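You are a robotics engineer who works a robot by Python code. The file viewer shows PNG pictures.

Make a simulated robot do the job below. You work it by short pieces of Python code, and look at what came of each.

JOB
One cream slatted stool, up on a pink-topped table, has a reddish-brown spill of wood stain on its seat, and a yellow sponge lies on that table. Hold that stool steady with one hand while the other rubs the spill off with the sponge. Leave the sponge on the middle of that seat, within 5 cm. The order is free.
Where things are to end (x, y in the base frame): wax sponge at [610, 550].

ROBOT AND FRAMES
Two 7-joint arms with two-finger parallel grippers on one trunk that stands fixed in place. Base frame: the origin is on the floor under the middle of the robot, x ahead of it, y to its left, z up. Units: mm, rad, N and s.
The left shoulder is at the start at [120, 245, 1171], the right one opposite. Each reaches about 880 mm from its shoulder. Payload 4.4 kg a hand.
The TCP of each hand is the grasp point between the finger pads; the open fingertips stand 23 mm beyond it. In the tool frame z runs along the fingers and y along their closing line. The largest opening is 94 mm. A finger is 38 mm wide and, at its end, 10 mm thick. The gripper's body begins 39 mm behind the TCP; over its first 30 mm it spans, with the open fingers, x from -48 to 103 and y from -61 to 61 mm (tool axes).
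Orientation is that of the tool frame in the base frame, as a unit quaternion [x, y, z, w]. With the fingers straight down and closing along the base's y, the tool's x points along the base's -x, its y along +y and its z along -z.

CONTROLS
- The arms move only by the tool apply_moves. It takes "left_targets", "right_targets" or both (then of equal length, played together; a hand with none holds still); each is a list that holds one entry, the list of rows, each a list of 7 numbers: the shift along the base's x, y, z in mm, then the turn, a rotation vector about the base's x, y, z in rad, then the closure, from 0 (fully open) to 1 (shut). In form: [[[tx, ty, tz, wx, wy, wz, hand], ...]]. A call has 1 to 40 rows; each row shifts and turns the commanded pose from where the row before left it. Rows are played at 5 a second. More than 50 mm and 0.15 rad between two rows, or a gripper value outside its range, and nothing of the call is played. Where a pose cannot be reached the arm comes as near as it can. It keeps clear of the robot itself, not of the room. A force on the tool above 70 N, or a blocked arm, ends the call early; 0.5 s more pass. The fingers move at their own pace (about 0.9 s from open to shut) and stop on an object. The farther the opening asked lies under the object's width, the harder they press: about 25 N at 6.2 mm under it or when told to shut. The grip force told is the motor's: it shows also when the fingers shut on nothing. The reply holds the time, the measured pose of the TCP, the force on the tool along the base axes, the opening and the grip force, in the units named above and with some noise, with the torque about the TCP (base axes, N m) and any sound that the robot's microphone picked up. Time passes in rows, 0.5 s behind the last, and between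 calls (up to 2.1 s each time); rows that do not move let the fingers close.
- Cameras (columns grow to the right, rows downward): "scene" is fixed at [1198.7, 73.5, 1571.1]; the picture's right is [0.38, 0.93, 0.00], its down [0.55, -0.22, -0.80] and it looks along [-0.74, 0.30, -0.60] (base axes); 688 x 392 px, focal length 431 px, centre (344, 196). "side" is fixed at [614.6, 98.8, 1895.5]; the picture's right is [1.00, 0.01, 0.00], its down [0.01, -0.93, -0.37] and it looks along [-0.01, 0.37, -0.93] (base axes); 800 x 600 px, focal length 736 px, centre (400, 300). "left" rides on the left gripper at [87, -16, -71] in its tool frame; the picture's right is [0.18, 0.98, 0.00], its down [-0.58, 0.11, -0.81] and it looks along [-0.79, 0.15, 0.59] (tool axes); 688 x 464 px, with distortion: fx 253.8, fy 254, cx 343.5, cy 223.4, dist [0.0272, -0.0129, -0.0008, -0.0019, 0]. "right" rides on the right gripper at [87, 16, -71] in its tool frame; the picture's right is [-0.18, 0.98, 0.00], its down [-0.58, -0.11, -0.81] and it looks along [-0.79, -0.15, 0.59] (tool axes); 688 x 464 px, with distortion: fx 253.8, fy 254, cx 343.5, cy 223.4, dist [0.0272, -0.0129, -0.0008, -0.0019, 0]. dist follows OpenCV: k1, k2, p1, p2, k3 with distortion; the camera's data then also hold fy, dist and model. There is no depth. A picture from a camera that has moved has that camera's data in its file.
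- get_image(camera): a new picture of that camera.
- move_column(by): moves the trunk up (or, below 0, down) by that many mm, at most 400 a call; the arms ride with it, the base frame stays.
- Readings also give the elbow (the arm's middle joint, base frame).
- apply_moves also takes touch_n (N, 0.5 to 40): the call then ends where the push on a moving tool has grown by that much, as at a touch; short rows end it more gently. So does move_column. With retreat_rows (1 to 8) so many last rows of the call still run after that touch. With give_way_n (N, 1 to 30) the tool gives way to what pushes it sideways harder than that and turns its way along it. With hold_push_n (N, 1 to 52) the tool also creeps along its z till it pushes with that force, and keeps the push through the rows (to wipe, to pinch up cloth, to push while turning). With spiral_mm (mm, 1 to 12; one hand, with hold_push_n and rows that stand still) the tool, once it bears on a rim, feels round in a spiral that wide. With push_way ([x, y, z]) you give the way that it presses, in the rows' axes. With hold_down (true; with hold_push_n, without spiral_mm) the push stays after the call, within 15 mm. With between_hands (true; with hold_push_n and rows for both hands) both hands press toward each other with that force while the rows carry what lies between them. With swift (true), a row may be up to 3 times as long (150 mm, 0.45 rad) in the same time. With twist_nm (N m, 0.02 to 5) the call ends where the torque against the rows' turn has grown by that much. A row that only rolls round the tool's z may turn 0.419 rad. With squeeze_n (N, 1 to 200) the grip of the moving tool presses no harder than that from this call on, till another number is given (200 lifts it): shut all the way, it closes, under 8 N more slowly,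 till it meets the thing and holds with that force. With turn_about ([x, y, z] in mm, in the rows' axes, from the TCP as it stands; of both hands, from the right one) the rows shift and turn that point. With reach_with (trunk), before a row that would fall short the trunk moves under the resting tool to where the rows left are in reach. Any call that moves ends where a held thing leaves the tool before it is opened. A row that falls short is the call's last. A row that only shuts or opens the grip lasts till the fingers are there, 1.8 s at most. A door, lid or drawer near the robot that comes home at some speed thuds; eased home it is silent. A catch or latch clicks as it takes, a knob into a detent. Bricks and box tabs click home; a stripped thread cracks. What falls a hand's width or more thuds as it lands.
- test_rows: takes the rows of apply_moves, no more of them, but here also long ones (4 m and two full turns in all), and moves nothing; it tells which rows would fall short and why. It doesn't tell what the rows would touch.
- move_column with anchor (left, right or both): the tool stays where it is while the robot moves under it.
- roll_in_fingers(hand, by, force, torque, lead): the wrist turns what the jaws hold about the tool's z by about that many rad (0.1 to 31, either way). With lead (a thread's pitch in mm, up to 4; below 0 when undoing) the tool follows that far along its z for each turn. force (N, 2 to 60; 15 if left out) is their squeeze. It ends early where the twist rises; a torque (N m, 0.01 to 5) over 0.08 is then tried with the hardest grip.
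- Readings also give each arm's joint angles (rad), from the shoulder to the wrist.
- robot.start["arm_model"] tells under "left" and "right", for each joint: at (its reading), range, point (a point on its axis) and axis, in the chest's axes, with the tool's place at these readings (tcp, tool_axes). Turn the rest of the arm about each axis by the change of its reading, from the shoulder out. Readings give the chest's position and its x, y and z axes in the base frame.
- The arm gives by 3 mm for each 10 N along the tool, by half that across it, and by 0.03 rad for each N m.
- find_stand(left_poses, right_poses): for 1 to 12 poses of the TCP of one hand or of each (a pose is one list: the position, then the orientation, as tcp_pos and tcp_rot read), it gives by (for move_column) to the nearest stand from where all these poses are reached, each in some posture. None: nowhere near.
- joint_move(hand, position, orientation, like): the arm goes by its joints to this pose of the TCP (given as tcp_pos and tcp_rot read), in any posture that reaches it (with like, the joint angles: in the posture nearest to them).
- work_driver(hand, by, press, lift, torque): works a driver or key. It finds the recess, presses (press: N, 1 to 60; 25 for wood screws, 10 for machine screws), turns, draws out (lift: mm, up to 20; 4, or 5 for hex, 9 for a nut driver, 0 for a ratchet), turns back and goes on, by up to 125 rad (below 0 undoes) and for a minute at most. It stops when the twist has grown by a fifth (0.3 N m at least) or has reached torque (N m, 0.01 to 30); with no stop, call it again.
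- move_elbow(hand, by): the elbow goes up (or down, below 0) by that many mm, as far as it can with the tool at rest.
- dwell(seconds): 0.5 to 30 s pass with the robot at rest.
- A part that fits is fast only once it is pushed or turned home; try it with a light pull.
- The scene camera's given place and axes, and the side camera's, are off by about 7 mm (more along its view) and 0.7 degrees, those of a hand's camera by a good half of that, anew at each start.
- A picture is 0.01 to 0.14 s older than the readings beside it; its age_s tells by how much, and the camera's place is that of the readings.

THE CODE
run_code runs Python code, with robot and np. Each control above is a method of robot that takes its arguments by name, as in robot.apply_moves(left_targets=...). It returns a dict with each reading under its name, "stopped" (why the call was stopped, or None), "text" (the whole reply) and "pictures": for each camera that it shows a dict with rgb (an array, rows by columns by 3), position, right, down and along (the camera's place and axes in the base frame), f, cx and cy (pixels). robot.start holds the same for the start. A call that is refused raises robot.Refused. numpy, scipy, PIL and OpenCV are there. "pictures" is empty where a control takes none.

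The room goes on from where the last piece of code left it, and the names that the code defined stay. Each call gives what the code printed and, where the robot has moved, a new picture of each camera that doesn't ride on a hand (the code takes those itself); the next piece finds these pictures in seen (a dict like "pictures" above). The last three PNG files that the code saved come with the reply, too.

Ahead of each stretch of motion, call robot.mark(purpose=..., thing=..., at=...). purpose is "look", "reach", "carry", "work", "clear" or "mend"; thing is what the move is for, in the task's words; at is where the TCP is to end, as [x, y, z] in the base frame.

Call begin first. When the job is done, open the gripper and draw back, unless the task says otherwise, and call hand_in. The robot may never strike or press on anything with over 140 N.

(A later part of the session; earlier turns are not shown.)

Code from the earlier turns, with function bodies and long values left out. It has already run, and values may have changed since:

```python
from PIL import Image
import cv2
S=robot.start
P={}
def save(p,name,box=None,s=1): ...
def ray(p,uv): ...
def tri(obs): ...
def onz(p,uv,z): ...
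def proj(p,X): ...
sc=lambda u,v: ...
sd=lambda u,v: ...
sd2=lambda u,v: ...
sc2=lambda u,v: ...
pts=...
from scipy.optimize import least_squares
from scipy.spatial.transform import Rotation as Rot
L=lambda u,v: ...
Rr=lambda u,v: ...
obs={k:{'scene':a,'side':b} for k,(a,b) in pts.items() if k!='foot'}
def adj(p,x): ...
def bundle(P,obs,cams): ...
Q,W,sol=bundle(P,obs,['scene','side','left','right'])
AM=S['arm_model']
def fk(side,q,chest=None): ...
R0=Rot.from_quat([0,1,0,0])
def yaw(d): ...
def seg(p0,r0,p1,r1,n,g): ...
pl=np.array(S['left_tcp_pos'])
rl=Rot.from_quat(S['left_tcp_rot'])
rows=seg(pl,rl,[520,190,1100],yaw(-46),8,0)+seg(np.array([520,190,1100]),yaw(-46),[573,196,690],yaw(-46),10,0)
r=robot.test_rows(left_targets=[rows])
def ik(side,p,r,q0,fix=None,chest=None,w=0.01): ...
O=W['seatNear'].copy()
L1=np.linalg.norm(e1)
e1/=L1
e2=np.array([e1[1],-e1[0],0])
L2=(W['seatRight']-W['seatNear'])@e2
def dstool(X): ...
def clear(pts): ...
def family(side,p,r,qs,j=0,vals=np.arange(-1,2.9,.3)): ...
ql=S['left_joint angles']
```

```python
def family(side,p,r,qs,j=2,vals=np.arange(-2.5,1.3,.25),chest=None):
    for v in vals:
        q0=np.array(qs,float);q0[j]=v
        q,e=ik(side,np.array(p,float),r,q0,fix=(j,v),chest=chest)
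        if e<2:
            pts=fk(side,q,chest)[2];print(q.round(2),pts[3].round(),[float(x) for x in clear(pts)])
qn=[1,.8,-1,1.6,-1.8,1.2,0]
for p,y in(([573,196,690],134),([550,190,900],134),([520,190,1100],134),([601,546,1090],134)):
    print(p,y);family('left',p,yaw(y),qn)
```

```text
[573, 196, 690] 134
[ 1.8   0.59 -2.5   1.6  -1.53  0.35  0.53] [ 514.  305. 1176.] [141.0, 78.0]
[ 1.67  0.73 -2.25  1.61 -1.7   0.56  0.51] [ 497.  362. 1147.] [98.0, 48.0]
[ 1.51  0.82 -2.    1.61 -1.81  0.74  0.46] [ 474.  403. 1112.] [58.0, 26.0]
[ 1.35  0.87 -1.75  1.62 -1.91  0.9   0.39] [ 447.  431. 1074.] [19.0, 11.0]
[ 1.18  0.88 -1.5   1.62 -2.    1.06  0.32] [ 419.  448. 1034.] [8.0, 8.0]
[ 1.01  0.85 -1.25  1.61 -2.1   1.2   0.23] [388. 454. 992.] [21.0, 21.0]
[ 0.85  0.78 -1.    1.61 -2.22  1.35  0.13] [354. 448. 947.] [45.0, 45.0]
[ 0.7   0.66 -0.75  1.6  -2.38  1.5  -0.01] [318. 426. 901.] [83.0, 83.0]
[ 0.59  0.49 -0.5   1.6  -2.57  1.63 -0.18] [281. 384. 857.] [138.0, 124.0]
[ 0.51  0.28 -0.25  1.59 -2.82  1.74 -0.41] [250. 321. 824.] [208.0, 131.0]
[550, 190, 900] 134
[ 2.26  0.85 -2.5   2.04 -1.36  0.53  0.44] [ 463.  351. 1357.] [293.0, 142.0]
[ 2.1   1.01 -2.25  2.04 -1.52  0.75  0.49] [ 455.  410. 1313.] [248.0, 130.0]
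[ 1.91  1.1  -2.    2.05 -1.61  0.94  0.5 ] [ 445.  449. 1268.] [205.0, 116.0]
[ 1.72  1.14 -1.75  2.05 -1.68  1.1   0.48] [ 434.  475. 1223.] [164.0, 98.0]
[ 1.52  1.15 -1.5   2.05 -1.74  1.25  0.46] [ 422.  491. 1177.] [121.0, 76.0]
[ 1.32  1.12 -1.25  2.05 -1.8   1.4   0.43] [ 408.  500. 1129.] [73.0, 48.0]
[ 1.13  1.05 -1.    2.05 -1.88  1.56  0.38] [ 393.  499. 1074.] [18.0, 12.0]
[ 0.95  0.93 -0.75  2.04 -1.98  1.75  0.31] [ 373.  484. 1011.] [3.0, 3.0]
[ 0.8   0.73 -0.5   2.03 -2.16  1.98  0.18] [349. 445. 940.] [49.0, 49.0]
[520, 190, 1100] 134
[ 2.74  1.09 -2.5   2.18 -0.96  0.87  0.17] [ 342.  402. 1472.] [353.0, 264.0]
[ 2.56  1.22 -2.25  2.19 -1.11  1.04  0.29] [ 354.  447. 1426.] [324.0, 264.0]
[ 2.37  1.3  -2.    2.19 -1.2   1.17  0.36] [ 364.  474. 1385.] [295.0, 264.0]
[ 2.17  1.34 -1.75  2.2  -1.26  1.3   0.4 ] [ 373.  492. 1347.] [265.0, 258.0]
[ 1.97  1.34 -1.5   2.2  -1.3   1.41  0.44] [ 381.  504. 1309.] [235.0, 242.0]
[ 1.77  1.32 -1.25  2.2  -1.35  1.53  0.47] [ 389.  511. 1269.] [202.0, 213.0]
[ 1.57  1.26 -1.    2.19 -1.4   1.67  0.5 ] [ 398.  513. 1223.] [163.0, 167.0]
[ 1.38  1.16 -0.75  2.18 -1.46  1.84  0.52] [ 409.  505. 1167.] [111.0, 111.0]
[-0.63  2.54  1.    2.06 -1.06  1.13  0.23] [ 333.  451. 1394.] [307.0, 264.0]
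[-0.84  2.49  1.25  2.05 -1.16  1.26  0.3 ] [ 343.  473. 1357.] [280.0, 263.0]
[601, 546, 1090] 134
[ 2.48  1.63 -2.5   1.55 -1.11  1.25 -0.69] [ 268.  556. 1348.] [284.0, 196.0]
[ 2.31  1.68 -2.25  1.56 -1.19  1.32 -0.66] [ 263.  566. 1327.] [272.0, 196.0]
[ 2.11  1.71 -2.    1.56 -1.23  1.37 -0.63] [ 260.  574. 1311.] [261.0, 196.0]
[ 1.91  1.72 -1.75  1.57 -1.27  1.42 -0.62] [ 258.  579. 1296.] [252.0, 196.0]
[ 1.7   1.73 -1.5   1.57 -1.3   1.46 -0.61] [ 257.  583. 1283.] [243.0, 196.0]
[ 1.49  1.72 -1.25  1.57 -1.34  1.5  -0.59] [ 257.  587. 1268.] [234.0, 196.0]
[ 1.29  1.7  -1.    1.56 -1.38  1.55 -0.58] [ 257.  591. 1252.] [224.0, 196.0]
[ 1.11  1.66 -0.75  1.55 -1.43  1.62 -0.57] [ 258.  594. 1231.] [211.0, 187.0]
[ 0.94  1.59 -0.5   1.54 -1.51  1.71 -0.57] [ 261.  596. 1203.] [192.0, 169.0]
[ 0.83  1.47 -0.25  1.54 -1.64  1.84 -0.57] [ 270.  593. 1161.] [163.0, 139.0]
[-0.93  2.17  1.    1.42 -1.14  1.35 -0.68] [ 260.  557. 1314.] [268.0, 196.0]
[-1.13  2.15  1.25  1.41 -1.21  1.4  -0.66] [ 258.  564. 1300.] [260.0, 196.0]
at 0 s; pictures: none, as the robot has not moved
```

```python
def chest_at(dz,pitch=None):
    c=dict(S);p=np.array(S['chest position'])+[0,0,dz];ax=np.array(S['chest axes'])
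    if pitch is not None:
        ax=Rot.from_euler('y',pitch,degrees=True).as_matrix().T;p[0]=377*np.sin(np.radians(pitch))
    return {'chest position':p,'chest axes':ax}
for dz,pt in((100,None),(130,None),(100,7)):
  for p,y in(([573,196,690],134),([560,180,900],134)):
    print(dz,pt,p,y);family('left',p,yaw(y),qn,vals=np.arange(-2.4,-.5,.4),chest=chest_at(dz,pt))
def onplane(p,uv,b):
    o,d=ray(p,uv);X=o+d*((O+b*e2-o)@e2)/(d@e2);return np.array([(X-O)@e1,(X-O)@e2,X[2]]).round(1)
def st(X):return np.array([(X-O)@e1,(X-O)@e2,X[2]]).round(1)
X,e=tri([(Q['right'],Rr(668,307)),(Q['left'],L(281,657)),(Q['side'],sd(547,885))]);print('apron bottom at near leg',st(X),e)
X,e=tri([(Q['left'],L(708,306)),(Q['side'],sd(134,603))]);print('apron bottom at left leg',st(X),e)
for b in(0,5,10):
    print(b,'R apron bot',onplane(Q['right'],Rr(668,307),b),onplane(Q['right'],Rr(1003,0),b),'top',onplane(Q['right'],Rr(735,380),b),'L',onplane(Q['left'],L(708,306),b),onplane(Q['left'],L(738,380),b))
def hold_rot(sgn,tilt=0,yw=0):
    z=e2.copy();y=np.array([0,0,1.])*sgn;x=np.cross(y,z)
    return Rot.from_euler('z',yw,degrees=True)*Rot.from_rotvec(e1*np.radians(tilt))*Rot.from_matrix(np.c_[x,y,z])
ph=O+120*e1+10*e2+[0,0,1020]
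for sg in(1,-1):
    print(sg,hold_rot(sg).as_matrix()[:,0],robot.find_stand(right_poses=[[*ph,*hold_rot(sg).as_quat()]])['by'])
    family('right',ph,hold_rot(sg),S['right_joint angles'],vals=np.arange(-2.4,.5,.4),chest=chest_at(110))
```

```text
100 None [573, 196, 690] 134
[ 1.54  0.51 -2.4   1.3  -1.51  0.38  0.39] [ 496.  304. 1173.] [144.0, 83.0]
[ 1.34  0.66 -2.    1.31 -1.79  0.64  0.35] [ 463.  368. 1133.] [92.0, 55.0]
[ 1.12  0.71 -1.6   1.31 -2.    0.88  0.24] [ 418.  403. 1083.] [54.0, 48.0]
[ 0.89  0.67 -1.2   1.31 -2.21  1.09  0.09] [ 366.  411. 1029.] [69.0, 69.0]
[ 0.68  0.54 -0.8   1.31 -2.45  1.28 -0.11] [311. 388. 975.] [118.0, 108.0]
100 None [560, 180, 900] 134
[ 1.99  0.77 -2.4   1.87 -1.58  0.52  0.59] [ 498.  343. 1362.] [309.0, 143.0]
[ 1.72  0.95 -2.    1.88 -1.75  0.85  0.54] [ 472.  422. 1295.] [239.0, 124.0]
[ 1.42  1.01 -1.6   1.88 -1.87  1.11  0.46] [ 439.  463. 1223.] [167.0, 98.0]
[ 1.12  0.96 -1.2   1.88 -2.    1.37  0.36] [ 400.  477. 1145.] [89.0, 60.0]
[ 0.84  0.8  -0.8   1.87 -2.19  1.64  0.2 ] [ 353.  458. 1056.] [37.0, 37.0]
130 None [573, 196, 690] 134
[ 1.47  0.46 -2.4   1.19 -1.42  0.36  0.3 ] [ 487.  295. 1173.] [152.0, 92.0]
[ 1.29  0.6  -2.    1.2  -1.76  0.61  0.29] [ 456.  354. 1138.] [105.0, 66.0]
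[ 1.08  0.65 -1.6   1.2  -1.99  0.84  0.18] [ 412.  386. 1094.] [73.0, 63.0]
[ 0.87  0.61 -1.2   1.2  -2.22  1.04  0.04] [ 362.  393. 1045.] [85.0, 81.0]
[ 0.68  0.49 -0.8   1.19 -2.47  1.21 -0.15] [310. 371. 997.] [133.0, 118.0]
130 None [560, 180, 900] 134
[ 1.93  0.73 -2.4   1.81 -1.62  0.5   0.61] [ 504.  337. 1366.] [315.0, 143.0]
[ 1.66  0.91 -2.    1.82 -1.79  0.82  0.54] [ 475.  416. 1302.] [246.0, 125.0]
[ 1.37  0.97 -1.6   1.83 -1.91  1.09  0.45] [ 438.  457. 1231.] [175.0, 103.0]
[ 1.07  0.93 -1.2   1.83 -2.05  1.34  0.34] [ 395.  471. 1155.] [99.0, 68.0]
[ 0.8   0.77 -0.8   1.82 -2.25  1.61  0.16] [ 343.  450. 1069.] [50.0, 50.0]
100 7 [573, 196, 690] 134
[ 1.38  0.41 -2.4   1.06 -1.09  0.44 -0.04] [ 439.  286. 1159.] [167.0, 114.0]
[ 1.22  0.53 -2.    1.07 -1.54  0.65  0.08] [ 414.  338. 1126.] [123.0, 91.0]
[ 1.02  0.58 -1.6   1.07 -1.85  0.87  0.04] [ 378.  368. 1082.] [101.0, 87.0]
[ 0.83  0.54 -1.2   1.07 -2.12  1.07 -0.07] [ 337.  373. 1034.] [116.0, 102.0]
[ 0.66  0.43 -0.8   1.07 -2.41  1.24 -0.23] [294. 352. 988.] [157.0, 131.0]
100 7 [560, 180, 900] 134
[ 1.84  0.67 -2.4   1.68 -1.28  0.52  0.29] [ 450.  324. 1358.] [316.0, 148.0]
[ 1.59  0.84 -2.    1.69 -1.59  0.83  0.36] [ 429.  401. 1295.] [243.0, 134.0]
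[ 1.32  0.9  -1.6   1.69 -1.78  1.1   0.32] [ 399.  442. 1224.] [169.0, 111.0]
[ 1.04  0.86 -1.2   1.69 -1.96  1.36  0.23] [ 364.  454. 1145.] [95.0, 76.0]
[ 0.78  0.7  -0.8   1.68 -2.19  1.63  0.09] [ 322.  432. 1059.] [75.0, 75.0]
apron bottom at near leg [ 38.6   2.9 984.4] [0.8, 0.2, 0.8]
apron bottom at left leg [305.6   1.9 989.4] [0.2, 0.2]
0 R apron bot [ 39.5   0.  988.2] [154.7   0.  987.9] top [  37.7    0.  1042.4] L [306.2  -0.  993.1] [ 307.2    0.  1044.1]
5 R apron bot [ 39.    5.  983.1] [155.7   5.  982.8] top [  37.2    5.  1038. ] L [305.    5.  984.1] [ 306.     5.  1036.5]
10 R apron bot [ 38.4  10.  978. ] [156.7  10.  977.7] top [  36.6   10.  1033.6] L [303.8  10.  975.2] [ 304.8   10.  1028.9]
1 [-0.83   0.558  0.   ] 0.0
[ 2.14 -0.36 -2.4   1.12 -0.19 -1.03 -1.81] [ 400.   39. 1293.] [429.0, 152.0]
[ 1.84 -0.16 -2.    1.13 -0.49 -0.91 -2.22] [ 452.  -31. 1231.] [426.0, 152.0]
-1 [ 0.83  -0.558  0.   ] -100.0
at 0 s; pictures: scene, side
```

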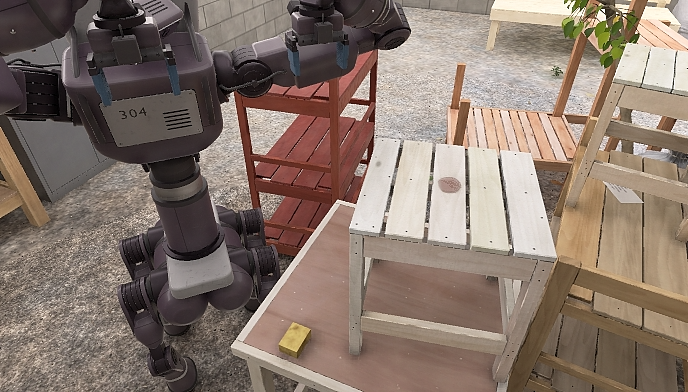

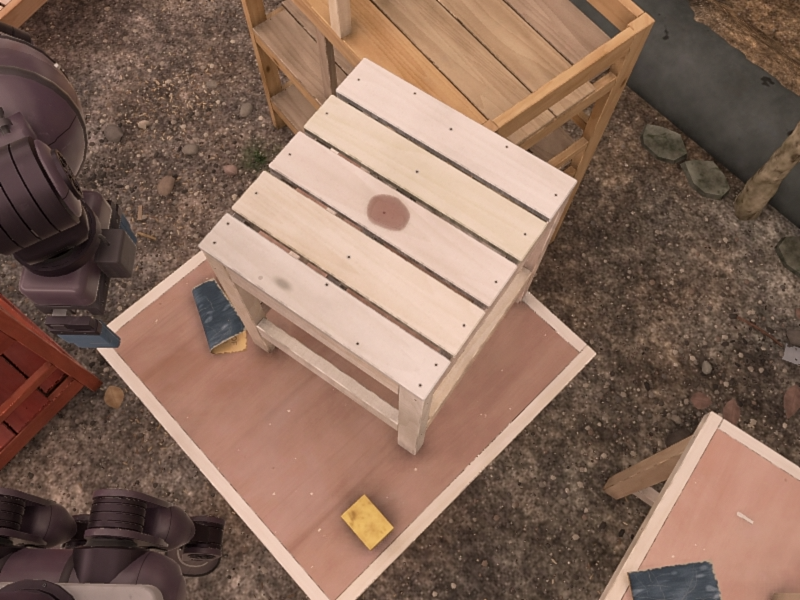

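```python
def pitched(y,t):return yaw(y)*Rot.from_euler('y',t,degrees=True)
for y,t in((134,-15),(134,-25),(134,-35),(134,20),(44,-20),(44,-35)):
    r=pitched(y,t);print(y,t,r.as_matrix()[:,2])
    family('left',[573,196,690],r,qn,vals=[-2.5,-2.3,-2.0,-1.6,-1.2,-.8,-.4])
```

```text
134 -15 [-0.18   0.186 -0.966]
[ 1.8   0.5  -2.5   1.47 -1.12  0.62  0.2 ] [ 518.  273. 1166.] [147.0, 97.0]
[ 1.7   0.61 -2.3   1.48 -1.35  0.77  0.28] [ 509.  317. 1145.] [111.0, 72.0]
[ 1.53  0.72 -2.    1.48 -1.59  0.99  0.31] [ 487.  368. 1104.] [60.0, 44.0]
[ 1.28  0.78 -1.6   1.49 -1.83  1.25  0.27] [ 448.  408. 1042.] [25.0, 25.0]
[ 1.03  0.74 -1.2   1.48 -2.07  1.5   0.17] [401. 418. 974.] [42.0, 42.0]
[ 0.8   0.59 -0.8   1.48 -2.36  1.73 -0.  ] [348. 395. 904.] [91.0, 91.0]
[ 0.63  0.33 -0.4   1.47 -2.78  1.91 -0.3 ] [295. 328. 844.] [177.0, 142.0]
134 -25 [-0.294  0.304 -0.906]
[ 1.78  0.44 -2.5   1.36 -0.99  0.82  0.1 ] [ 518.  252. 1151.] [149.0, 111.0]
[ 1.69  0.54 -2.3   1.37 -1.22  0.96  0.19] [ 512.  294. 1132.] [113.0, 86.0]
[ 1.53  0.65 -2.    1.37 -1.48  1.16  0.24] [ 493.  343. 1093.] [65.0, 58.0]
[ 1.29  0.7  -1.6   1.38 -1.76  1.42  0.22] [ 457.  382. 1033.] [42.0, 42.0]
[ 1.05  0.66 -1.2   1.37 -2.05  1.66  0.14] [412. 392. 967.] [58.0, 58.0]
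[ 0.84  0.52 -0.8   1.37 -2.4   1.89 -0.03] [361. 368. 901.] [106.0, 104.0]
134 -35 [-0.398  0.413 -0.819]
[ 1.74  0.37 -2.5   1.24 -0.92  1.03  0.03] [ 516.  234. 1130.] [151.0, 124.0]
[ 1.66  0.47 -2.3   1.24 -1.13  1.15  0.11] [ 511.  272. 1113.] [118.0, 102.0]
[ 1.51  0.57 -2.    1.25 -1.41  1.34  0.18] [ 495.  317. 1077.] [77.0, 75.0]
[ 1.29  0.62 -1.6   1.25 -1.72  1.59  0.18] [ 462.  354. 1021.] [62.0, 62.0]
[ 1.07  0.58 -1.2   1.25 -2.04  1.82  0.1 ] [420. 363. 959.] [78.0, 78.0]
134 20 [ 0.238 -0.246 -0.94 ]
[ 1.64  0.81 -2.3   1.71 -2.62  0.31  1.32] [ 484.  393. 1148.] [93.0, 30.0]
[ 1.45  0.93 -2.    1.72 -2.35  0.45  0.85] [ 451.  442. 1109.] [53.0, 7.0]
[ 1.17  0.98 -1.6   1.72 -2.25  0.65  0.52] [ 402.  479. 1052.] [0.0, 0.0]
[ 0.89  0.94 -1.2   1.72 -2.26  0.85  0.28] [349. 490. 989.] [15.0, 13.0]
[ 0.63  0.79 -0.8   1.71 -2.35  1.07  0.03] [290. 470. 918.] [77.0, 62.0]
[ 0.44  0.51 -0.4   1.7  -2.53  1.31 -0.27] [229. 401. 845.] [164.0, 119.0]
44 -20 [ 0.246  0.238 -0.94 ]
[ 1.8   0.51 -2.5   1.68 -2.16  0.67 -0.36] [ 518.  275. 1168.] [148.0, 111.0]
[ 1.69  0.64 -2.3   1.69 -2.2   0.82 -0.52] [ 506.  328. 1143.] [105.0, 78.0]
[ 1.49  0.76 -2.    1.69 -2.27  1.02 -0.71] [ 478.  386. 1097.] [49.0, 39.0]
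[ 1.21  0.83 -1.6   1.7  -2.4   1.23 -0.93] [ 429.  430. 1030.] [17.0, 17.0]
[ 0.92  0.78 -1.2   1.7  -2.56  1.41 -1.17] [371. 441. 959.] [40.0, 40.0]
[ 0.66  0.61 -0.8   1.69 -2.79  1.56 -1.46] [303. 414. 884.] [101.0, 101.0]
44 -35 [ 0.413  0.398 -0.819]
[ 1.78  0.43 -2.5   1.69 -2.28  0.96 -0.2 ] [ 518.  250. 1149.] [149.0, 133.0]
[ 1.66  0.56 -2.3   1.7  -2.35  1.11 -0.35] [ 508.  306. 1123.] [101.0, 93.0]
[ 1.45  0.7  -2.    1.7  -2.48  1.28 -0.56] [ 479.  368. 1075.] [45.0, 45.0]
[ 1.16  0.76 -1.6   1.71 -2.66  1.45 -0.83] [ 425.  415. 1006.] [32.0, 32.0]
at 0 s; pictures: none, as the robot has not moved
```

```python
def overlay(p,q,name,box,s,rd=None):
    rd=rd or S
    im=np.ascontiguousarray(np.array(Image.fromarray(p['rgb']).crop(box).resize(((box[2]-box[0])*s,(box[3]-box[1])*s),Image.BICUBIC)))
    for side in('left','right'):
        t,R,pts=fk(side,rd[side+'_joint angles'],rd)
        for X in list(pts)+[t]:
            uv=(proj(q,X)-box[:2])*s;rad=50*q['f']/((X-q['position'])@q['along'])*s
            cv2.circle(im,tuple(int(a) for a in uv),int(rad),(0,255,0),1);cv2.circle(im,tuple(int(a) for a in uv),3,(255,0,0),-1)
    Image.fromarray(im).save(name)
overlay(P['scene'],Q['scene'],'a.png',(0,0,440,200),3)
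overlay(P['side'],Q['side'],'b.png',(0,0,250,400),3)
```

```text
at 0 s; pictures: a.png, b.png
```

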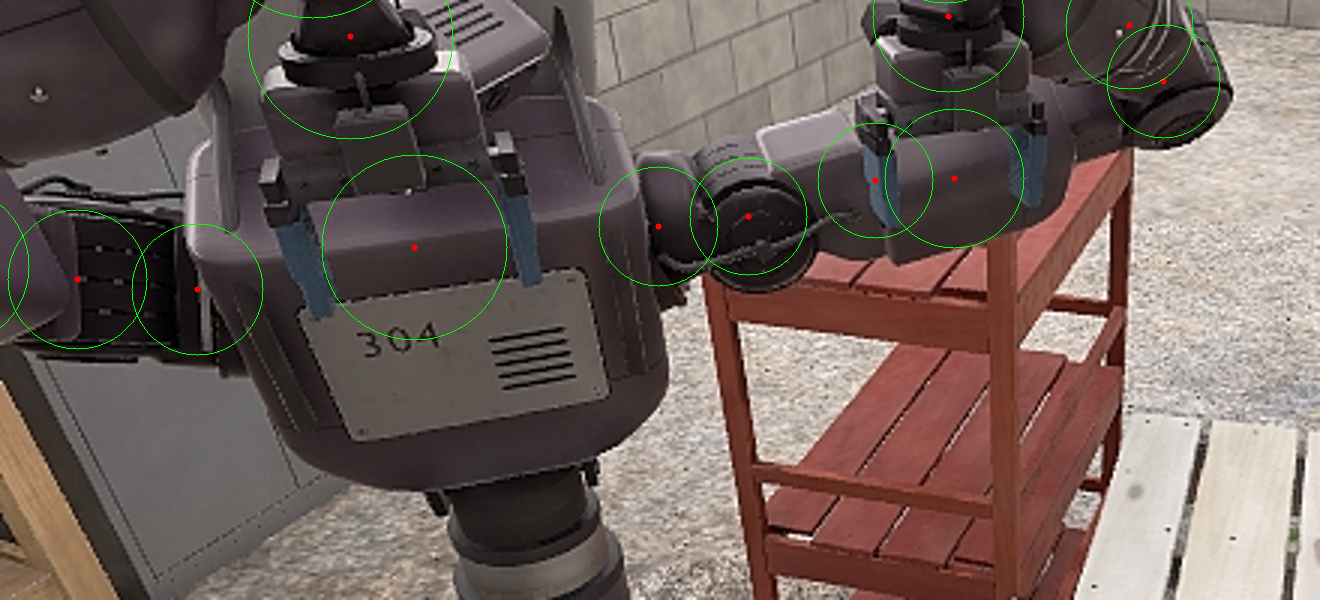

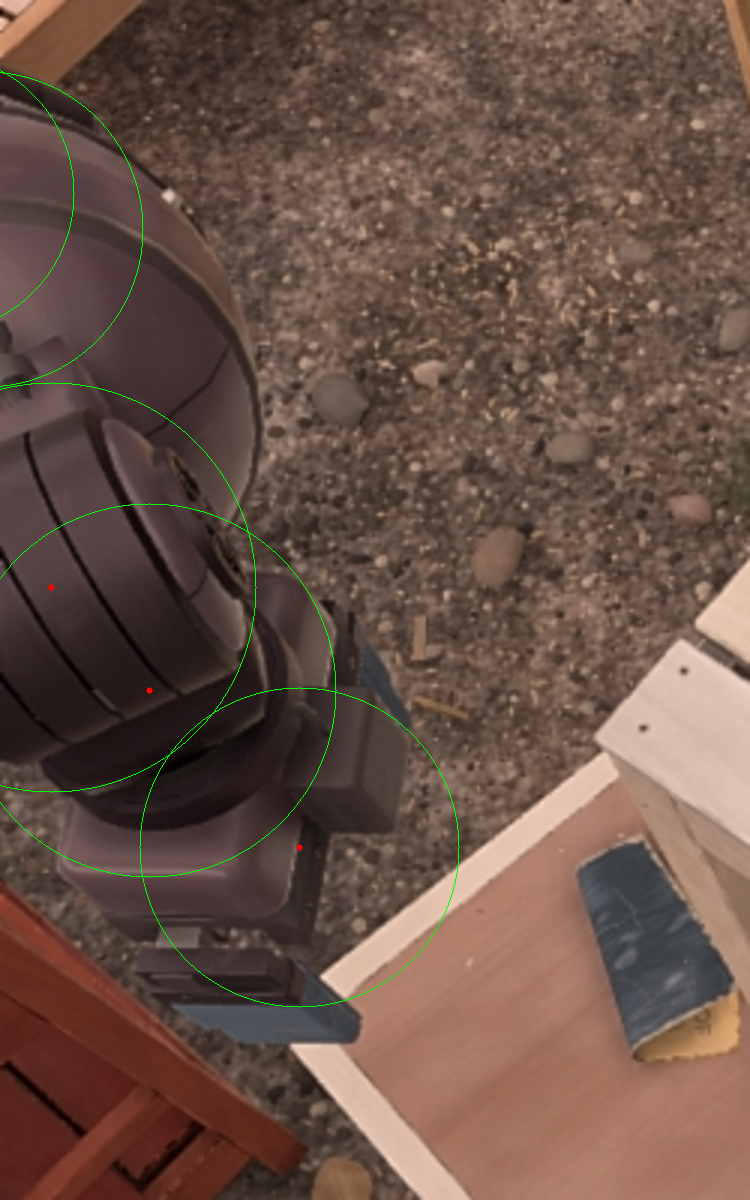

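```python
pl_=fk('left',ql)[2]
a=pl_[4];u=(pl_[5]-a)/np.linalg.norm(pl_[5]-a)
for uv in((0,72),(100,130),(170,195),(225,290),(260,420),(245,515)):
    o,d=ray(Q['side'],(uv[0]/3,uv[1]/3));n=np.cross(u,d);n/=np.linalg.norm(n)
    s_=np.linalg.lstsq(np.c_[u,-d],o-a,rcond=None)[0][0]
    print('along',round(s_),'radius',round(abs((o-a)@n)))
sh=np.array([120,245,1171.])
def dirrot(d):
    z=d/np.linalg.norm(d);y=np.array([0,1.,0]);y=y-z*(y@z);y/=np.linalg.norm(y)
    return Rot.from_matrix(np.c_[np.cross(y,z),y,z])*Rot.from_euler('z',150,degrees=True)
import time;t0=time.time()
for el in(90,55):
    d=np.array([np.cos(np.radians(el)),0,np.sin(np.radians(el))])
    print(el,[(D,robot.find_stand(left_poses=[[*(sh+d*D),*dirrot(d).as_quat()]])['by']) for D in range(900,1140,20)],time.time()-t0)
```

```text
along -152 radius 14
along -74 radius 41
along 3 radius 56
along 88 radius 62
along 175 radius 59
along 220 radius 47
90 [(900, 200.0), (920, 200.0), (940, 200.0), (960, 200.0), (980, 200.0), (1000, 200.0), (1020, 200.0), (1040, 200.0), (1060, None), (1080, None), (1100, None), (1120, None)] 1.4379091262817383
55 [(900, 200.0), (920, 200.0), (940, 200.0), (960, None), (980, None), (1000, None), (1020, None), (1040, None), (1060, None), (1080, None), (1100, None), (1120, None)] 2.8590221405029297
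at 0 s; pictures: scene, side
```

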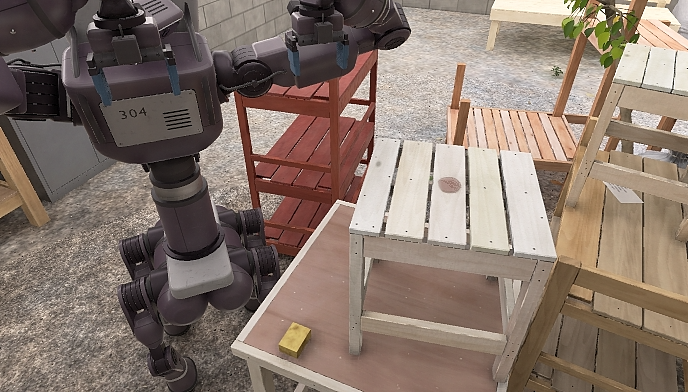

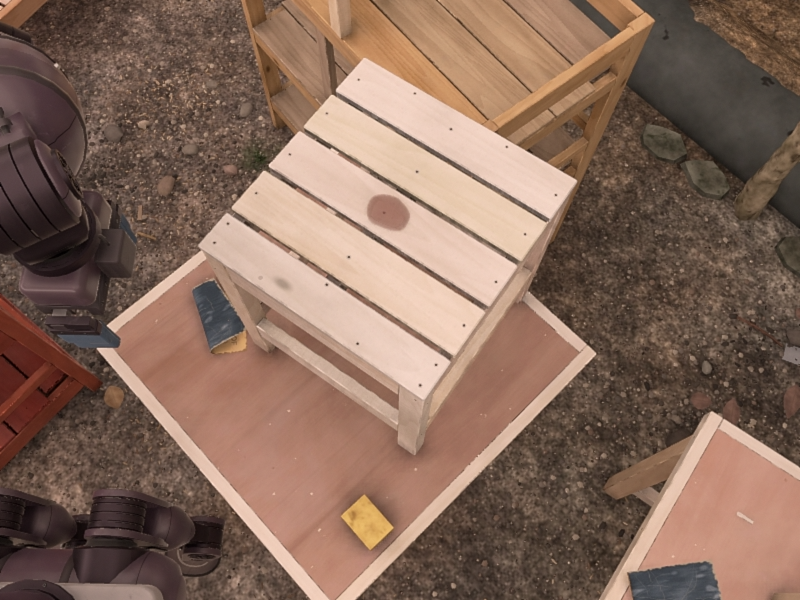

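```python
for el in(110,90,70,55):
    d=np.array([np.cos(np.radians(el)),0,np.sin(np.radians(el))])
    print(el,[(D,robot.find_stand(left_poses=[[*(sh+d*D),*dirrot(d).as_quat()]])['by']) for D in range(780,920,10)])
for dz,pt in((100,7.6),(120,6),(100,0)):
    ch=chest_at(dz,pt);print(dz,pt)
    family('left',[573,196,690],yaw(134),qn,vals=[-2.4,-2.2,-2,-1.6,-1.2],chest=ch)
    for tl,yw in((0,0),(0,15),(0,-15)):
        print(' right',tl,yw)
        family('right',O+90*e1+10*e2+[0,0,1021],hold_rot(1,tl,yw),[1.8,-.1,-2,1.1,-.5,-.9,-2.2],vals=[-2.4,-2,-1.6,-1.2,-.8],chest=ch)
```

```text
110 [(780, 100.0), (790, 100.0), (800, 100.0), (810, 100.0), (820, 100.0), (830, 100.0), (840, 100.0), (850, 100.0), (860, 100.0), (870, 200.0), (880, 200.0), (890, 200.0), (900, 200.0), (910, 200.0)]
90 [(780, 100.0), (790, 100.0), (800, 100.0), (810, 100.0), (820, 100.0), (830, 100.0), (840, 100.0), (850, 200.0), (860, 200.0), (870, 200.0), (880, 200.0), (890, 200.0), (900, 200.0), (910, 200.0)]
70 [(780, 100.0), (790, 100.0), (800, 100.0), (810, 100.0), (820, 200.0), (830, 200.0), (840, 200.0), (850, 200.0), (860, 200.0), (870, 200.0), (880, 200.0), (890, 200.0), (900, 200.0), (910, 200.0)]
55 [(780, 100.0), (790, 100.0), (800, 200.0), (810, 200.0), (820, 200.0), (830, 200.0), (840, 200.0), (850, 200.0), (860, 200.0), (870, 200.0), (880, 200.0), (890, 200.0), (900, 200.0), (910, 200.0)]
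100 7.6
[ 1.39  0.42 -2.4   1.09 -1.12  0.43 -0.01] [ 444.  288. 1161.] [165.0, 112.0]
[ 1.31  0.49 -2.2   1.09 -1.37  0.54  0.08] [ 433.  317. 1145.] [141.0, 97.0]
[ 1.23  0.54 -2.    1.09 -1.56  0.65  0.1 ] [ 418.  341. 1127.] [121.0, 88.0]
[ 1.03  0.59 -1.6   1.09 -1.86  0.87  0.05] [ 381.  371. 1082.] [97.0, 84.0]
[ 0.84  0.56 -1.2   1.09 -2.13  1.07 -0.06] [ 339.  376. 1034.] [112.0, 99.0]
 right 0 0
[ 1.92 -0.31 -2.4   0.95 -0.36 -0.88 -1.73] [ 376.    9. 1266.] [448.0, 152.0]
[ 1.69 -0.16 -2.    0.96 -0.63 -0.75 -2.06] [ 409.  -45. 1220.] [454.0, 152.0]
[ 1.44 -0.1  -1.6   0.96 -0.86 -0.56 -2.39] [ 407.  -84. 1151.] [466.0, 152.0]
[ 1.18 -0.15 -1.2   0.96 -1.   -0.34 -2.77] [ 372.  -94. 1081.] [485.0, 152.0]
 right 0 15
[ 1.86 -0.26 -2.4   0.87 -0.84 -0.82 -1.42] [ 390.  -10. 1254.] [449.0, 147.0]
[ 1.67 -0.13 -2.    0.88 -1.17 -0.62 -1.61] [ 414.  -57. 1214.] [458.0, 147.0]
[ 1.45 -0.08 -1.6   0.88 -1.56 -0.39 -1.72] [ 412.  -90. 1155.] [470.0, 147.0]
[ 1.22 -0.12 -1.2   0.88 -2.35 -0.16 -1.39] [ 383.  -99. 1094.] [483.0, 147.0]
 right 0 -15
[ 1.95 -0.39 -2.4   0.93  0.05 -0.96 -1.96] [ 356.   31. 1266.] [442.0, 147.0]
[ 1.71 -0.23 -2.    0.94 -0.27 -0.93 -2.3 ] [ 393.  -23. 1219.] [444.0, 147.0]
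[ 1.44 -0.17 -1.6   0.95 -0.57 -0.82 -2.64] [ 393.  -61. 1148.] [454.0, 147.0]
[ 1.16 -0.22 -1.2   0.95 -0.84 -0.63 -2.97] [ 356.  -72. 1077.] [475.0, 147.0]
120 6
[ 1.3   0.36 -2.4   0.94 -0.99  0.46 -0.15] [ 423.  277. 1154.] [177.0, 125.0]
[ 1.24  0.42 -2.2   0.94 -1.26  0.55 -0.06] [ 414.  302. 1142.] [158.0, 113.0]
[ 1.16  0.47 -2.    0.94 -1.47  0.65 -0.02] [ 401.  322. 1126.] [141.0, 104.0]
[ 0.99  0.51 -1.6   0.95 -1.81  0.84 -0.04] [ 369.  348. 1088.] [123.0, 102.0]
[ 0.82  0.48 -1.2   0.94 -2.11  1.02 -0.13] [ 332.  352. 1046.] [136.0, 116.0]
 right 0 0
[ 1.79 -0.33 -2.4   0.83 -0.44 -0.83 -1.72] [ 366.    3. 1255.] [453.0, 152.0]
[ 1.6  -0.21 -2.    0.84 -0.73 -0.7  -2.  ] [ 389.  -42. 1215.] [460.0, 152.0]
[ 1.37 -0.16 -1.6   0.85 -1.   -0.52 -2.27] [ 384.  -74. 1158.] [472.0, 152.0]
[ 1.15 -0.19 -1.2   0.84 -1.26 -0.31 -2.52] [ 353.  -82. 1100.] [487.0, 152.0]
[ 0.95 -0.31 -0.8   0.84 -1.55 -0.07 -2.72] [ 305.  -65. 1060.] [497.0, 152.0]
 right 0 15
[ 1.73 -0.29 -2.4   0.74 -0.94 -0.78 -1.37] [ 376.  -13. 1241.] [454.0, 147.0]
[ 1.57 -0.19 -2.    0.74 -1.32 -0.6  -1.5 ] [ 392.  -51. 1208.] [463.0, 147.0]
[ 1.38 -0.14 -1.6   0.75 -1.78 -0.41 -1.51] [ 387.  -77. 1162.] [473.0, 147.0]
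[ 1.19 -0.18 -1.2   0.74 -2.6  -0.24 -1.14] [ 364.  -83. 1114.] [483.0, 147.0]
 right 0 -15
[ 1.82 -0.4  -2.4   0.83 -0.02 -0.92 -1.98] [ 348.   23. 1255.] [447.0, 147.0]
[ 1.61 -0.27 -2.    0.83 -0.34 -0.87 -2.28] [ 373.  -21. 1214.] [451.0, 147.0]
[ 1.37 -0.22 -1.6   0.83 -0.65 -0.76 -2.58] [ 370.  -53. 1155.] [462.0, 147.0]
[ 1.13 -0.26 -1.2   0.83 -0.95 -0.58 -2.84] [ 337.  -61. 1097.] [478.0, 147.0]
100 0
[ 1.2   0.3  -2.4   0.77 -0.81  0.56 -0.34] [ 381.  265. 1133.] [196.0, 131.0]
[ 1.15  0.35 -2.2   0.78 -1.07  0.63 -0.26] [ 374.  285. 1122.] [181.0, 131.0]
[ 1.08  0.39 -2.    0.78 -1.31  0.71 -0.2 ] [ 365.  301. 1109.] [169.0, 130.0]
[ 0.94  0.42 -1.6   0.78 -1.7   0.87 -0.19] [ 341.  322. 1077.] [158.0, 127.0]
[ 0.8   0.4  -1.2   0.78 -2.04  1.03 -0.25] [ 312.  324. 1042.] [170.0, 131.0]
 right 0 0
[ 1.64 -0.36 -2.4   0.65 -0.56 -0.7  -1.61] [ 325.   -3. 1222.] [465.0, 152.0]
[ 1.5  -0.27 -2.    0.66 -0.86 -0.58 -1.83] [ 340.  -34. 1195.] [472.0, 152.0]
[ 1.32 -0.23 -1.6   0.66 -1.18 -0.43 -2.02] [ 338.  -55. 1155.] [481.0, 152.0]
[ 1.14 -0.26 -1.2   0.66 -1.56 -0.26 -2.13] [ 319.  -61. 1113.] [489.0, 152.0]
[ 0.99 -0.35 -0.8   0.65 -2.44 -0.1  -1.72] [ 289.  -50. 1082.] [494.0, 152.0]
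 right 0 15
[ 1.55 -0.35 -2.4   0.47 -1.19 -0.68 -1.12] [ 326.  -15. 1195.] [465.0, 147.0]
[ 1.45 -0.29 -2.    0.48 -1.61 -0.57 -1.15] [ 334.  -33. 1178.] [471.0, 147.0]
[ 1.33 -0.26 -1.6   0.48 -2.14 -0.45 -1.08] [ 332.  -46. 1155.] [476.0, 147.0]
[ 1.2  -0.28 -1.2   0.48 -2.82 -0.38 -0.84] [ 322.  -49. 1130.] [481.0, 147.0]
 right 0 -15
[ 1.51 -0.33 -2.    0.66 -0.38 -0.73 -2.22] [ 327.  -15. 1195.] [465.0, 147.0]
[ 1.32 -0.29 -1.6   0.67 -0.69 -0.64 -2.47] [ 326.  -38. 1153.] [473.0, 147.0]
[ 1.13 -0.32 -1.2   0.66 -0.99 -0.5  -2.7 ] [ 305.  -44. 1110.] [483.0, 147.0]
[ 0.96 -0.4  -0.8   0.68 -1.3  -0.33 -2.9 ] [ 273.  -35. 1077.] [491.0, 148.0]
at 0 s; pictures: scene, side
```

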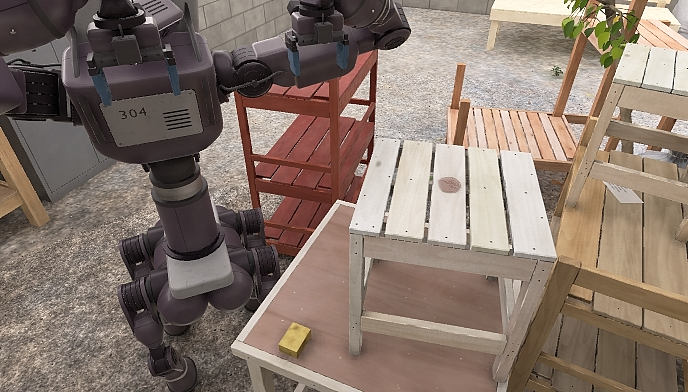

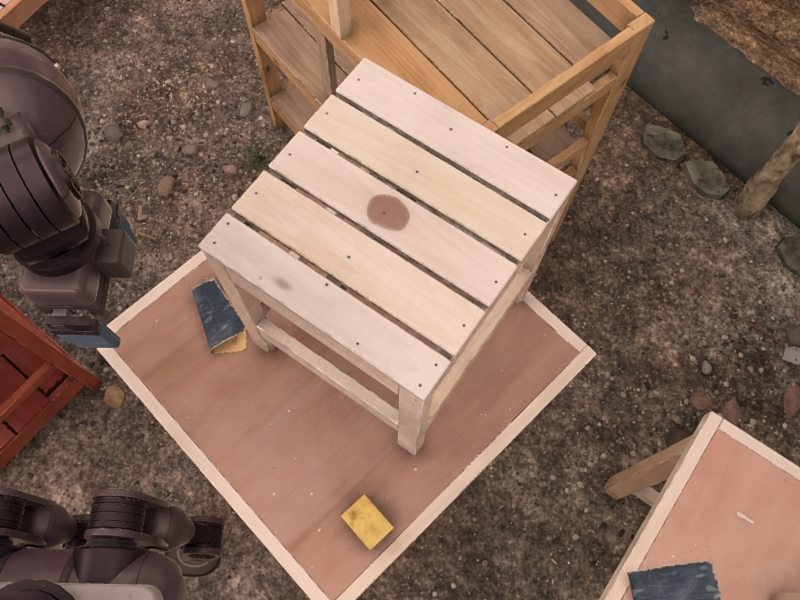

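```python
robot.mark(purpose="reach",thing="yellow sponge",at=[573,196,692])
rd=robot.move_column(by=110,anchor="both");print(rd['text'])
def jpath(side,q0,q1,ch,other=None):
    for s in np.linspace(0,1,11):
        t,R,pts=fk(side,np.array(q0)*(1-s)+np.array(q1)*s,ch)
        hand=np.array([t+R@np.array(v) for v in([0,57,23],[0,-57,23],[103,61,-45],[103,-61,-45],[-48,61,-45],[-48,-61,-45])])
        o=''
        if other is not None:
            arm=np.r_[np.linspace(pts[3],pts[5],10),np.linspace(pts[5],t,6)]
            o=np.linalg.norm(arm[:,None]-other[None],axis=2).min().round()
        print(round(s,1),t.round(),R[:,2].round(2),pts[3].round(),[float(x) for x in clear(pts)],dstool(hand).min().round(),o)
def armpts(side,rd):
    t,R,pts=fk(side,rd[side+'_joint angles'],rd)
    return np.r_[np.linspace(pts[1],pts[3],10),np.linspace(pts[3],pts[5],10),np.linspace(pts[5],t,6)]
family('left',[573,196,690],yaw(134),qn,vals=[-2.4,-2.2,-2,-1.6,-1.2],chest=rd)
for p in([565,180,800],[560,170,950]):
    q1,e=ik('left',np.array(p,float),yaw(134),np.array([1.5,.6,-2.2,1.3,-1.4,.6,.2]),fix=(2,-2.25),chest=rd);print(q1,e)
    jpath('left',rd['left_joint angles'],q1,rd,armpts('right',rd))
```

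```text
clock: 2.4
left_tcp_pos: [338.0, 357.8, 1258.3]
left_tcp_rot: [-0.001, 1.0, 0.0, 0.0]
left_wrist_force: [0.4, 0.6, 0.2]
left_moment: [0.01, 0.01, -0.04]
left_finger_gap: 94.1
left_grip_force: 0.0
left_joint angles: [-0.103, 1.862, 0.476, 2.365, -1.129, 1.588, -2.283]
left_elbow: [90.6, 598.3, 1402.5]
right_tcp_pos: [459.8, 11.8, 1304.5]
right_tcp_rot: [0.0, 1.0, 0.002, 0.001]
right_wrist_force: [0.2, -0.2, -0.7]
right_moment: [0.01, -0.01, 0.0]
right_finger_gap: 93.8
right_grip_force: 0.0
right_joint angles: [1.89, 0.754, -1.281, 1.871, -1.173, 1.574, -1.614]
right_elbow: [412.2, -332.0, 1450.8]
trunk travel left (down, up): [-295.0, 94.0]
chest position: [39.1, 0.1, 1284.6]
chest axes: [[0.9994, 0.0, -0.0344], [0.0, 1.0, 0.0], [0.0344, 0.0, 0.9994]]
[ 1.26  0.36 -2.4   0.98 -1.01  0.46 -0.12] [ 425.  281. 1154.] [174.0, 122.0]
[ 1.19  0.42 -2.2   0.98 -1.28  0.56 -0.03] [ 416.  306. 1141.] [153.0, 109.0]
[ 1.11  0.47 -2.    0.98 -1.49  0.66  0.  ] [ 402.  328. 1124.] [135.0, 101.0]
[ 0.93  0.51 -1.6   0.98 -1.83  0.86 -0.02] [ 369.  355. 1083.] [117.0, 98.0]
[ 0.75  0.48 -1.2   0.98 -2.12  1.05 -0.12] [ 330.  358. 1039.] [132.0, 113.0]
[ 1.452  0.566 -2.25   1.39  -1.406  0.568  0.243] 8.682511631796607e-08
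0.0 [ 338.  358. 1259.] [ 0. -0. -1.] [  90.  600. 1402.] [414.0, 380.0] 197.0 366.0
0.1 [ 373.  371. 1222.] [ 0.01 -0.21 -0.98] [  96.  613. 1351.] [390.0, 326.0] 150.0 378.0
0.2 [ 410.  369. 1173.] [ 0.01 -0.38 -0.93] [ 116.  616. 1301.] [356.0, 264.0] 109.0 383.0
0.3 [ 444.  348. 1117.] [-0.01 -0.5  -0.86] [ 149.  610. 1255.] [311.0, 199.0] 67.0 385.0
0.4 [ 473.  308. 1056.] [-0.04 -0.58 -0.81] [ 192.  593. 1218.] [256.0, 133.0] 19.0 385.0
0.5 [491. 257. 996.] [-0.1  -0.6  -0.79] [ 240.  566. 1192.] [197.0, 77.0] 38.0 384.0
0.6 [498. 204. 939.] [-0.16 -0.58 -0.8 ] [ 291.  530. 1180.] [147.0, 63.0] 76.0 376.0
0.7 [499. 164. 885.] [-0.2  -0.49 -0.85] [ 340.  486. 1180.] [127.0, 67.0] 110.0 372.0
0.8 [502. 145. 839.] [-0.2  -0.36 -0.91] [ 383.  437. 1193.] [142.0, 81.0] 126.0 367.0
0.9 [520. 152. 807.] [-0.14 -0.19 -0.97] [ 418.  384. 1218.] [173.0, 101.0] 116.0 346.0
1.0 [565. 180. 800.] [-0. -0. -1.] [ 443.  329. 1250.] [216.0, 118.0] 79.0 307.0
[ 1.755  0.732 -2.25   1.707 -1.332  0.671  0.295] 2.441198390994094e-07
0.0 [ 338.  358. 1259.] [ 0. -0. -1.] [  90.  600. 1402.] [414.0, 380.0] 197.0 366.0
0.1 [ 366.  362. 1230.] [ 0.01 -0.18 -0.98] [  98.  611. 1358.] [392.0, 336.0] 162.0 370.0
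0.2 [ 398.  351. 1195.] [ 0.01 -0.34 -0.94] [ 120.  615. 1316.] [361.0, 287.0] 136.0 362.0
0.3 [ 429.  324. 1157.] [-0.01 -0.46 -0.89] [ 156.  610. 1280.] [321.0, 239.0] 115.0 346.0
0.4 [ 457.  282. 1119.] [-0.05 -0.54 -0.84] [ 201.  595. 1255.] [274.0, 198.0] 99.0 328.0
0.5 [ 477.  232. 1081.] [-0.1  -0.57 -0.82] [ 252.  571. 1242.] [230.0, 169.0] 79.0 309.0
0.6 [ 488.  182. 1044.] [-0.16 -0.54 -0.82] [ 303.  538. 1244.] [202.0, 153.0] 102.0 289.0
0.7 [ 494.  144. 1008.] [-0.19 -0.47 -0.86] [ 351.  499. 1260.] [205.0, 152.0] 128.0 269.0
0.8 [502. 127. 975.] [-0.18 -0.35 -0.92] [ 390.  453. 1290.] [235.0, 162.0] 139.0 260.0
0.9 [522. 136. 951.] [-0.12 -0.19 -0.97] [ 418.  404. 1330.] [278.0, 172.0] 126.0 258.0
1.0 [560. 170. 950.] [-0. -0. -1.] [ 432.  352. 1378.] [332.0, 169.0] 90.0 249.0
at 2 s; pictures: scene, side
```

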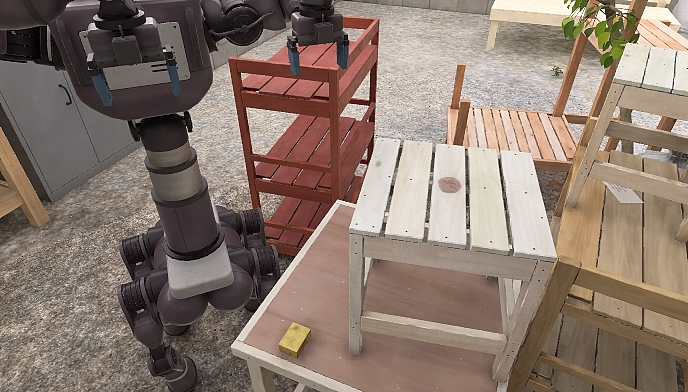

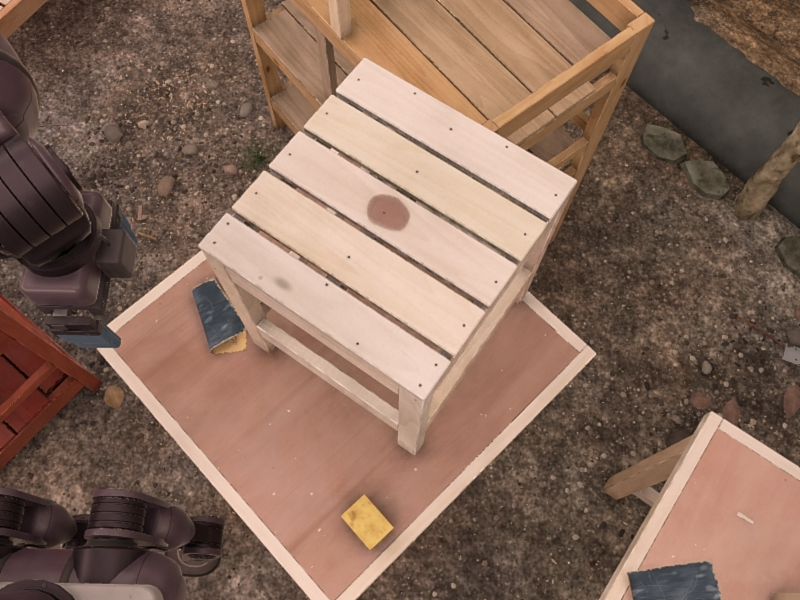

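```python
p=np.array([560,160,960.])
q1,e=ik('left',p,yaw(134),np.array([1.5,.6,-2.2,1.3,-1.4,.6,.2]),fix=(2,-2.3),chest=rd)
robot.mark(purpose="reach",thing="yellow sponge",at=[573,196,692])
rd=robot.joint_move(hand='left',position=list(p),orientation=list(yaw(134).as_quat()),like=list(q1));print(rd['text'])
print(q1,clear(fk('left',rd['left_joint angles'],rd)[2]))
P1=robot.get_image(camera='left')['pictures']['left'];save(P1,'a.png',None,1.5)
def pose(side,rd):return np.array(rd[side+'_tcp_pos']),Rot.from_quat(rd[side+'_tcp_rot'])
pl,rl=pose('left',rd)
print(robot.test_rows(left_targets=[seg(pl,rl,[573,196,690],yaw(134),8,0)])['text'])
```

```text
clock: 8.6
left_tcp_pos: [560.7, 159.7, 960.6]
left_tcp_rot: [0.92, -0.391, 0.002, 0.003]
left_wrist_force: [-0.2, 0.1, -0.1]
left_moment: [-0.01, 0.0, -0.01]
left_finger_gap: 94.1
left_grip_force: 0.0
left_joint angles: [1.789, 0.705, -2.274, 1.709, -1.285, 0.651, 0.286]
left_elbow: [436.1, 339.4, 1391.5]
right_tcp_pos: [459.3, 11.3, 1305.4]
right_tcp_rot: [0.0, 1.0, 0.002, 0.001]
right_wrist_force: [-0.1, 0.0, 1.2]
right_moment: [-0.02, 0.0, -0.01]
right_finger_gap: 93.8
right_grip_force: 0.1
right_joint angles: [1.885, 0.752, -1.283, 1.871, -1.176, 1.573, -1.614]
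right_elbow: [414.9, -330.0, 1454.3]
trunk travel left (down, up): [-295.0, 94.0]
chest position: [37.6, 1.0, 1286.2]
chest axes: [[0.9995, 0.0, -0.0317], [0.0, 1.0, 0.0], [0.0317, 0.0, 0.9995]]
[ 1.812  0.694 -2.3    1.714 -1.262  0.636  0.282] (np.float64(346.0), np.float64(180.0))
every row is in reach
at 9 s; pictures: scene, side, a.png
```

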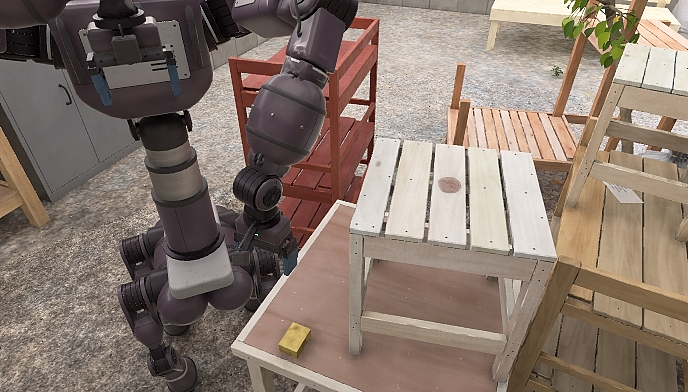

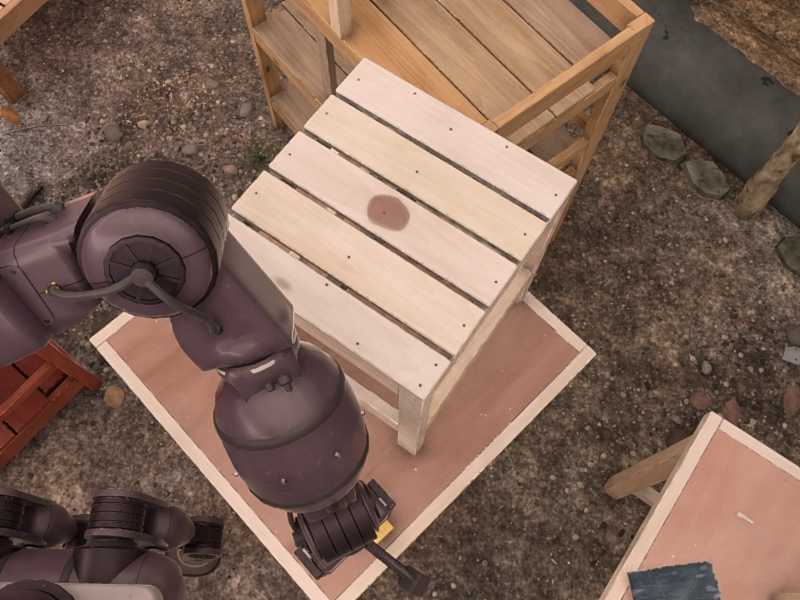

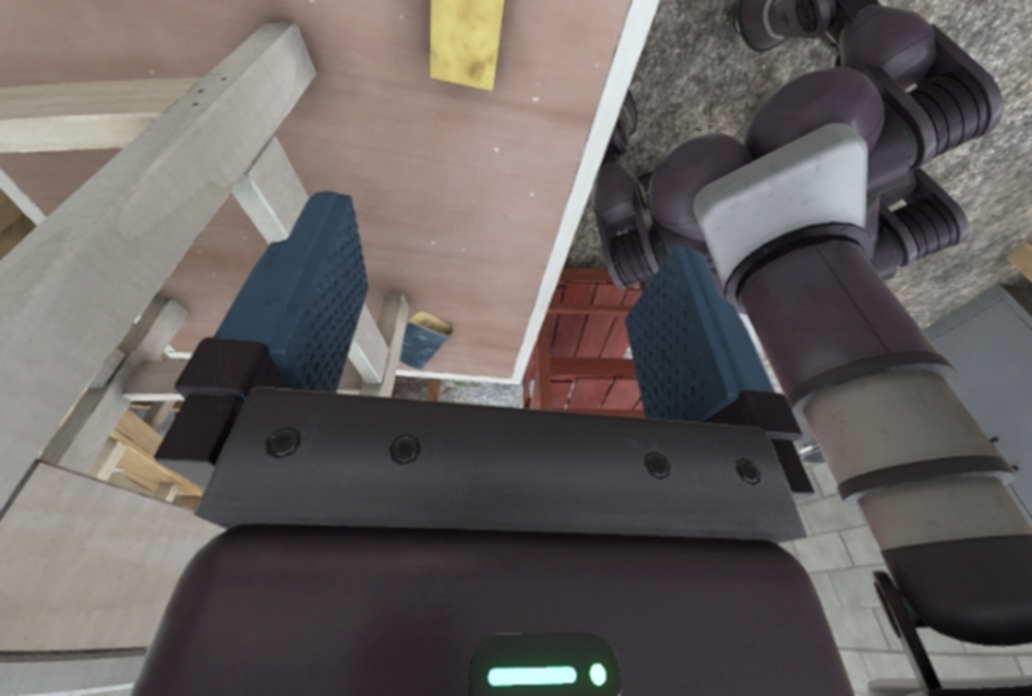

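```python
for k in('spA','spB','dot1','dot2'):print(k,proj(P1,W[k])*1.5)
rd=robot.apply_moves(left_targets=[seg(pl,rl,[571,190,750],yaw(134),6,0.1)]);print(rd['text'])
print(clear(fk('left',rd['left_joint angles'],rd)[2]))
P2=robot.get_image(camera='left')['pictures']['left'];save(P2,'a.png',(180,0,520,260),4)
save(P1,'b.png',(250,0,400,120),6)
for k in('spA','spB','spC','spD','dot1','dot2'):print(k,(proj(P2,W[k])-[180,0]+.5)*4)
```

```text
spA [491.271  96.27 ]
spB [429.505  82.495]
dot1 [495.123 154.896]
dot2 [532.915 104.821]
clock: 10.4
left_tcp_pos: [570.0, 190.2, 746.9]
left_tcp_rot: [0.92, -0.392, -0.001, -0.004]
left_wrist_force: [-0.2, 0.2, 0.8]
left_moment: [0.04, 0.04, -0.02]
left_finger_gap: 85.0
left_grip_force: 0.0
left_joint angles: [1.3, 0.529, -2.168, 1.215, -1.435, 0.602, 0.148]
left_elbow: [429.0, 331.6, 1194.8]
right_tcp_pos: [459.4, 11.4, 1305.4]
right_tcp_rot: [0.0, 1.0, 0.002, 0.002]
right_wrist_force: [-0.4, -0.4, -0.2]
right_moment: [-0.03, 0.01, 0.0]
right_finger_gap: 93.8
right_grip_force: 0.0
right_joint angles: [1.888, 0.754, -1.281, 1.871, -1.175, 1.574, -1.614]
right_elbow: [414.4, -331.7, 1454.1]
left joints allow a turn about the tool's z of: [3.142, -2.967]
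trunk travel left (down, up): [-295.0, 94.0]
chest position: [39.1, 0.1, 1285.5]
chest axes: [[0.9994, 0.0, -0.0332], [0.0, 1.0, -0.0001], [0.0332, 0.0001, 0.9994]]
(np.float64(170.0), np.float64(101.0))
spA [732.182 703.078]
spB [450.516 663.708]
spC [459.288 212.85 ]
spD [865.493 294.788]
dot1 [713.17  824.322]
dot2 [897.121 682.286]
at 10 s; pictures: scene, side, a.png, b.png
```

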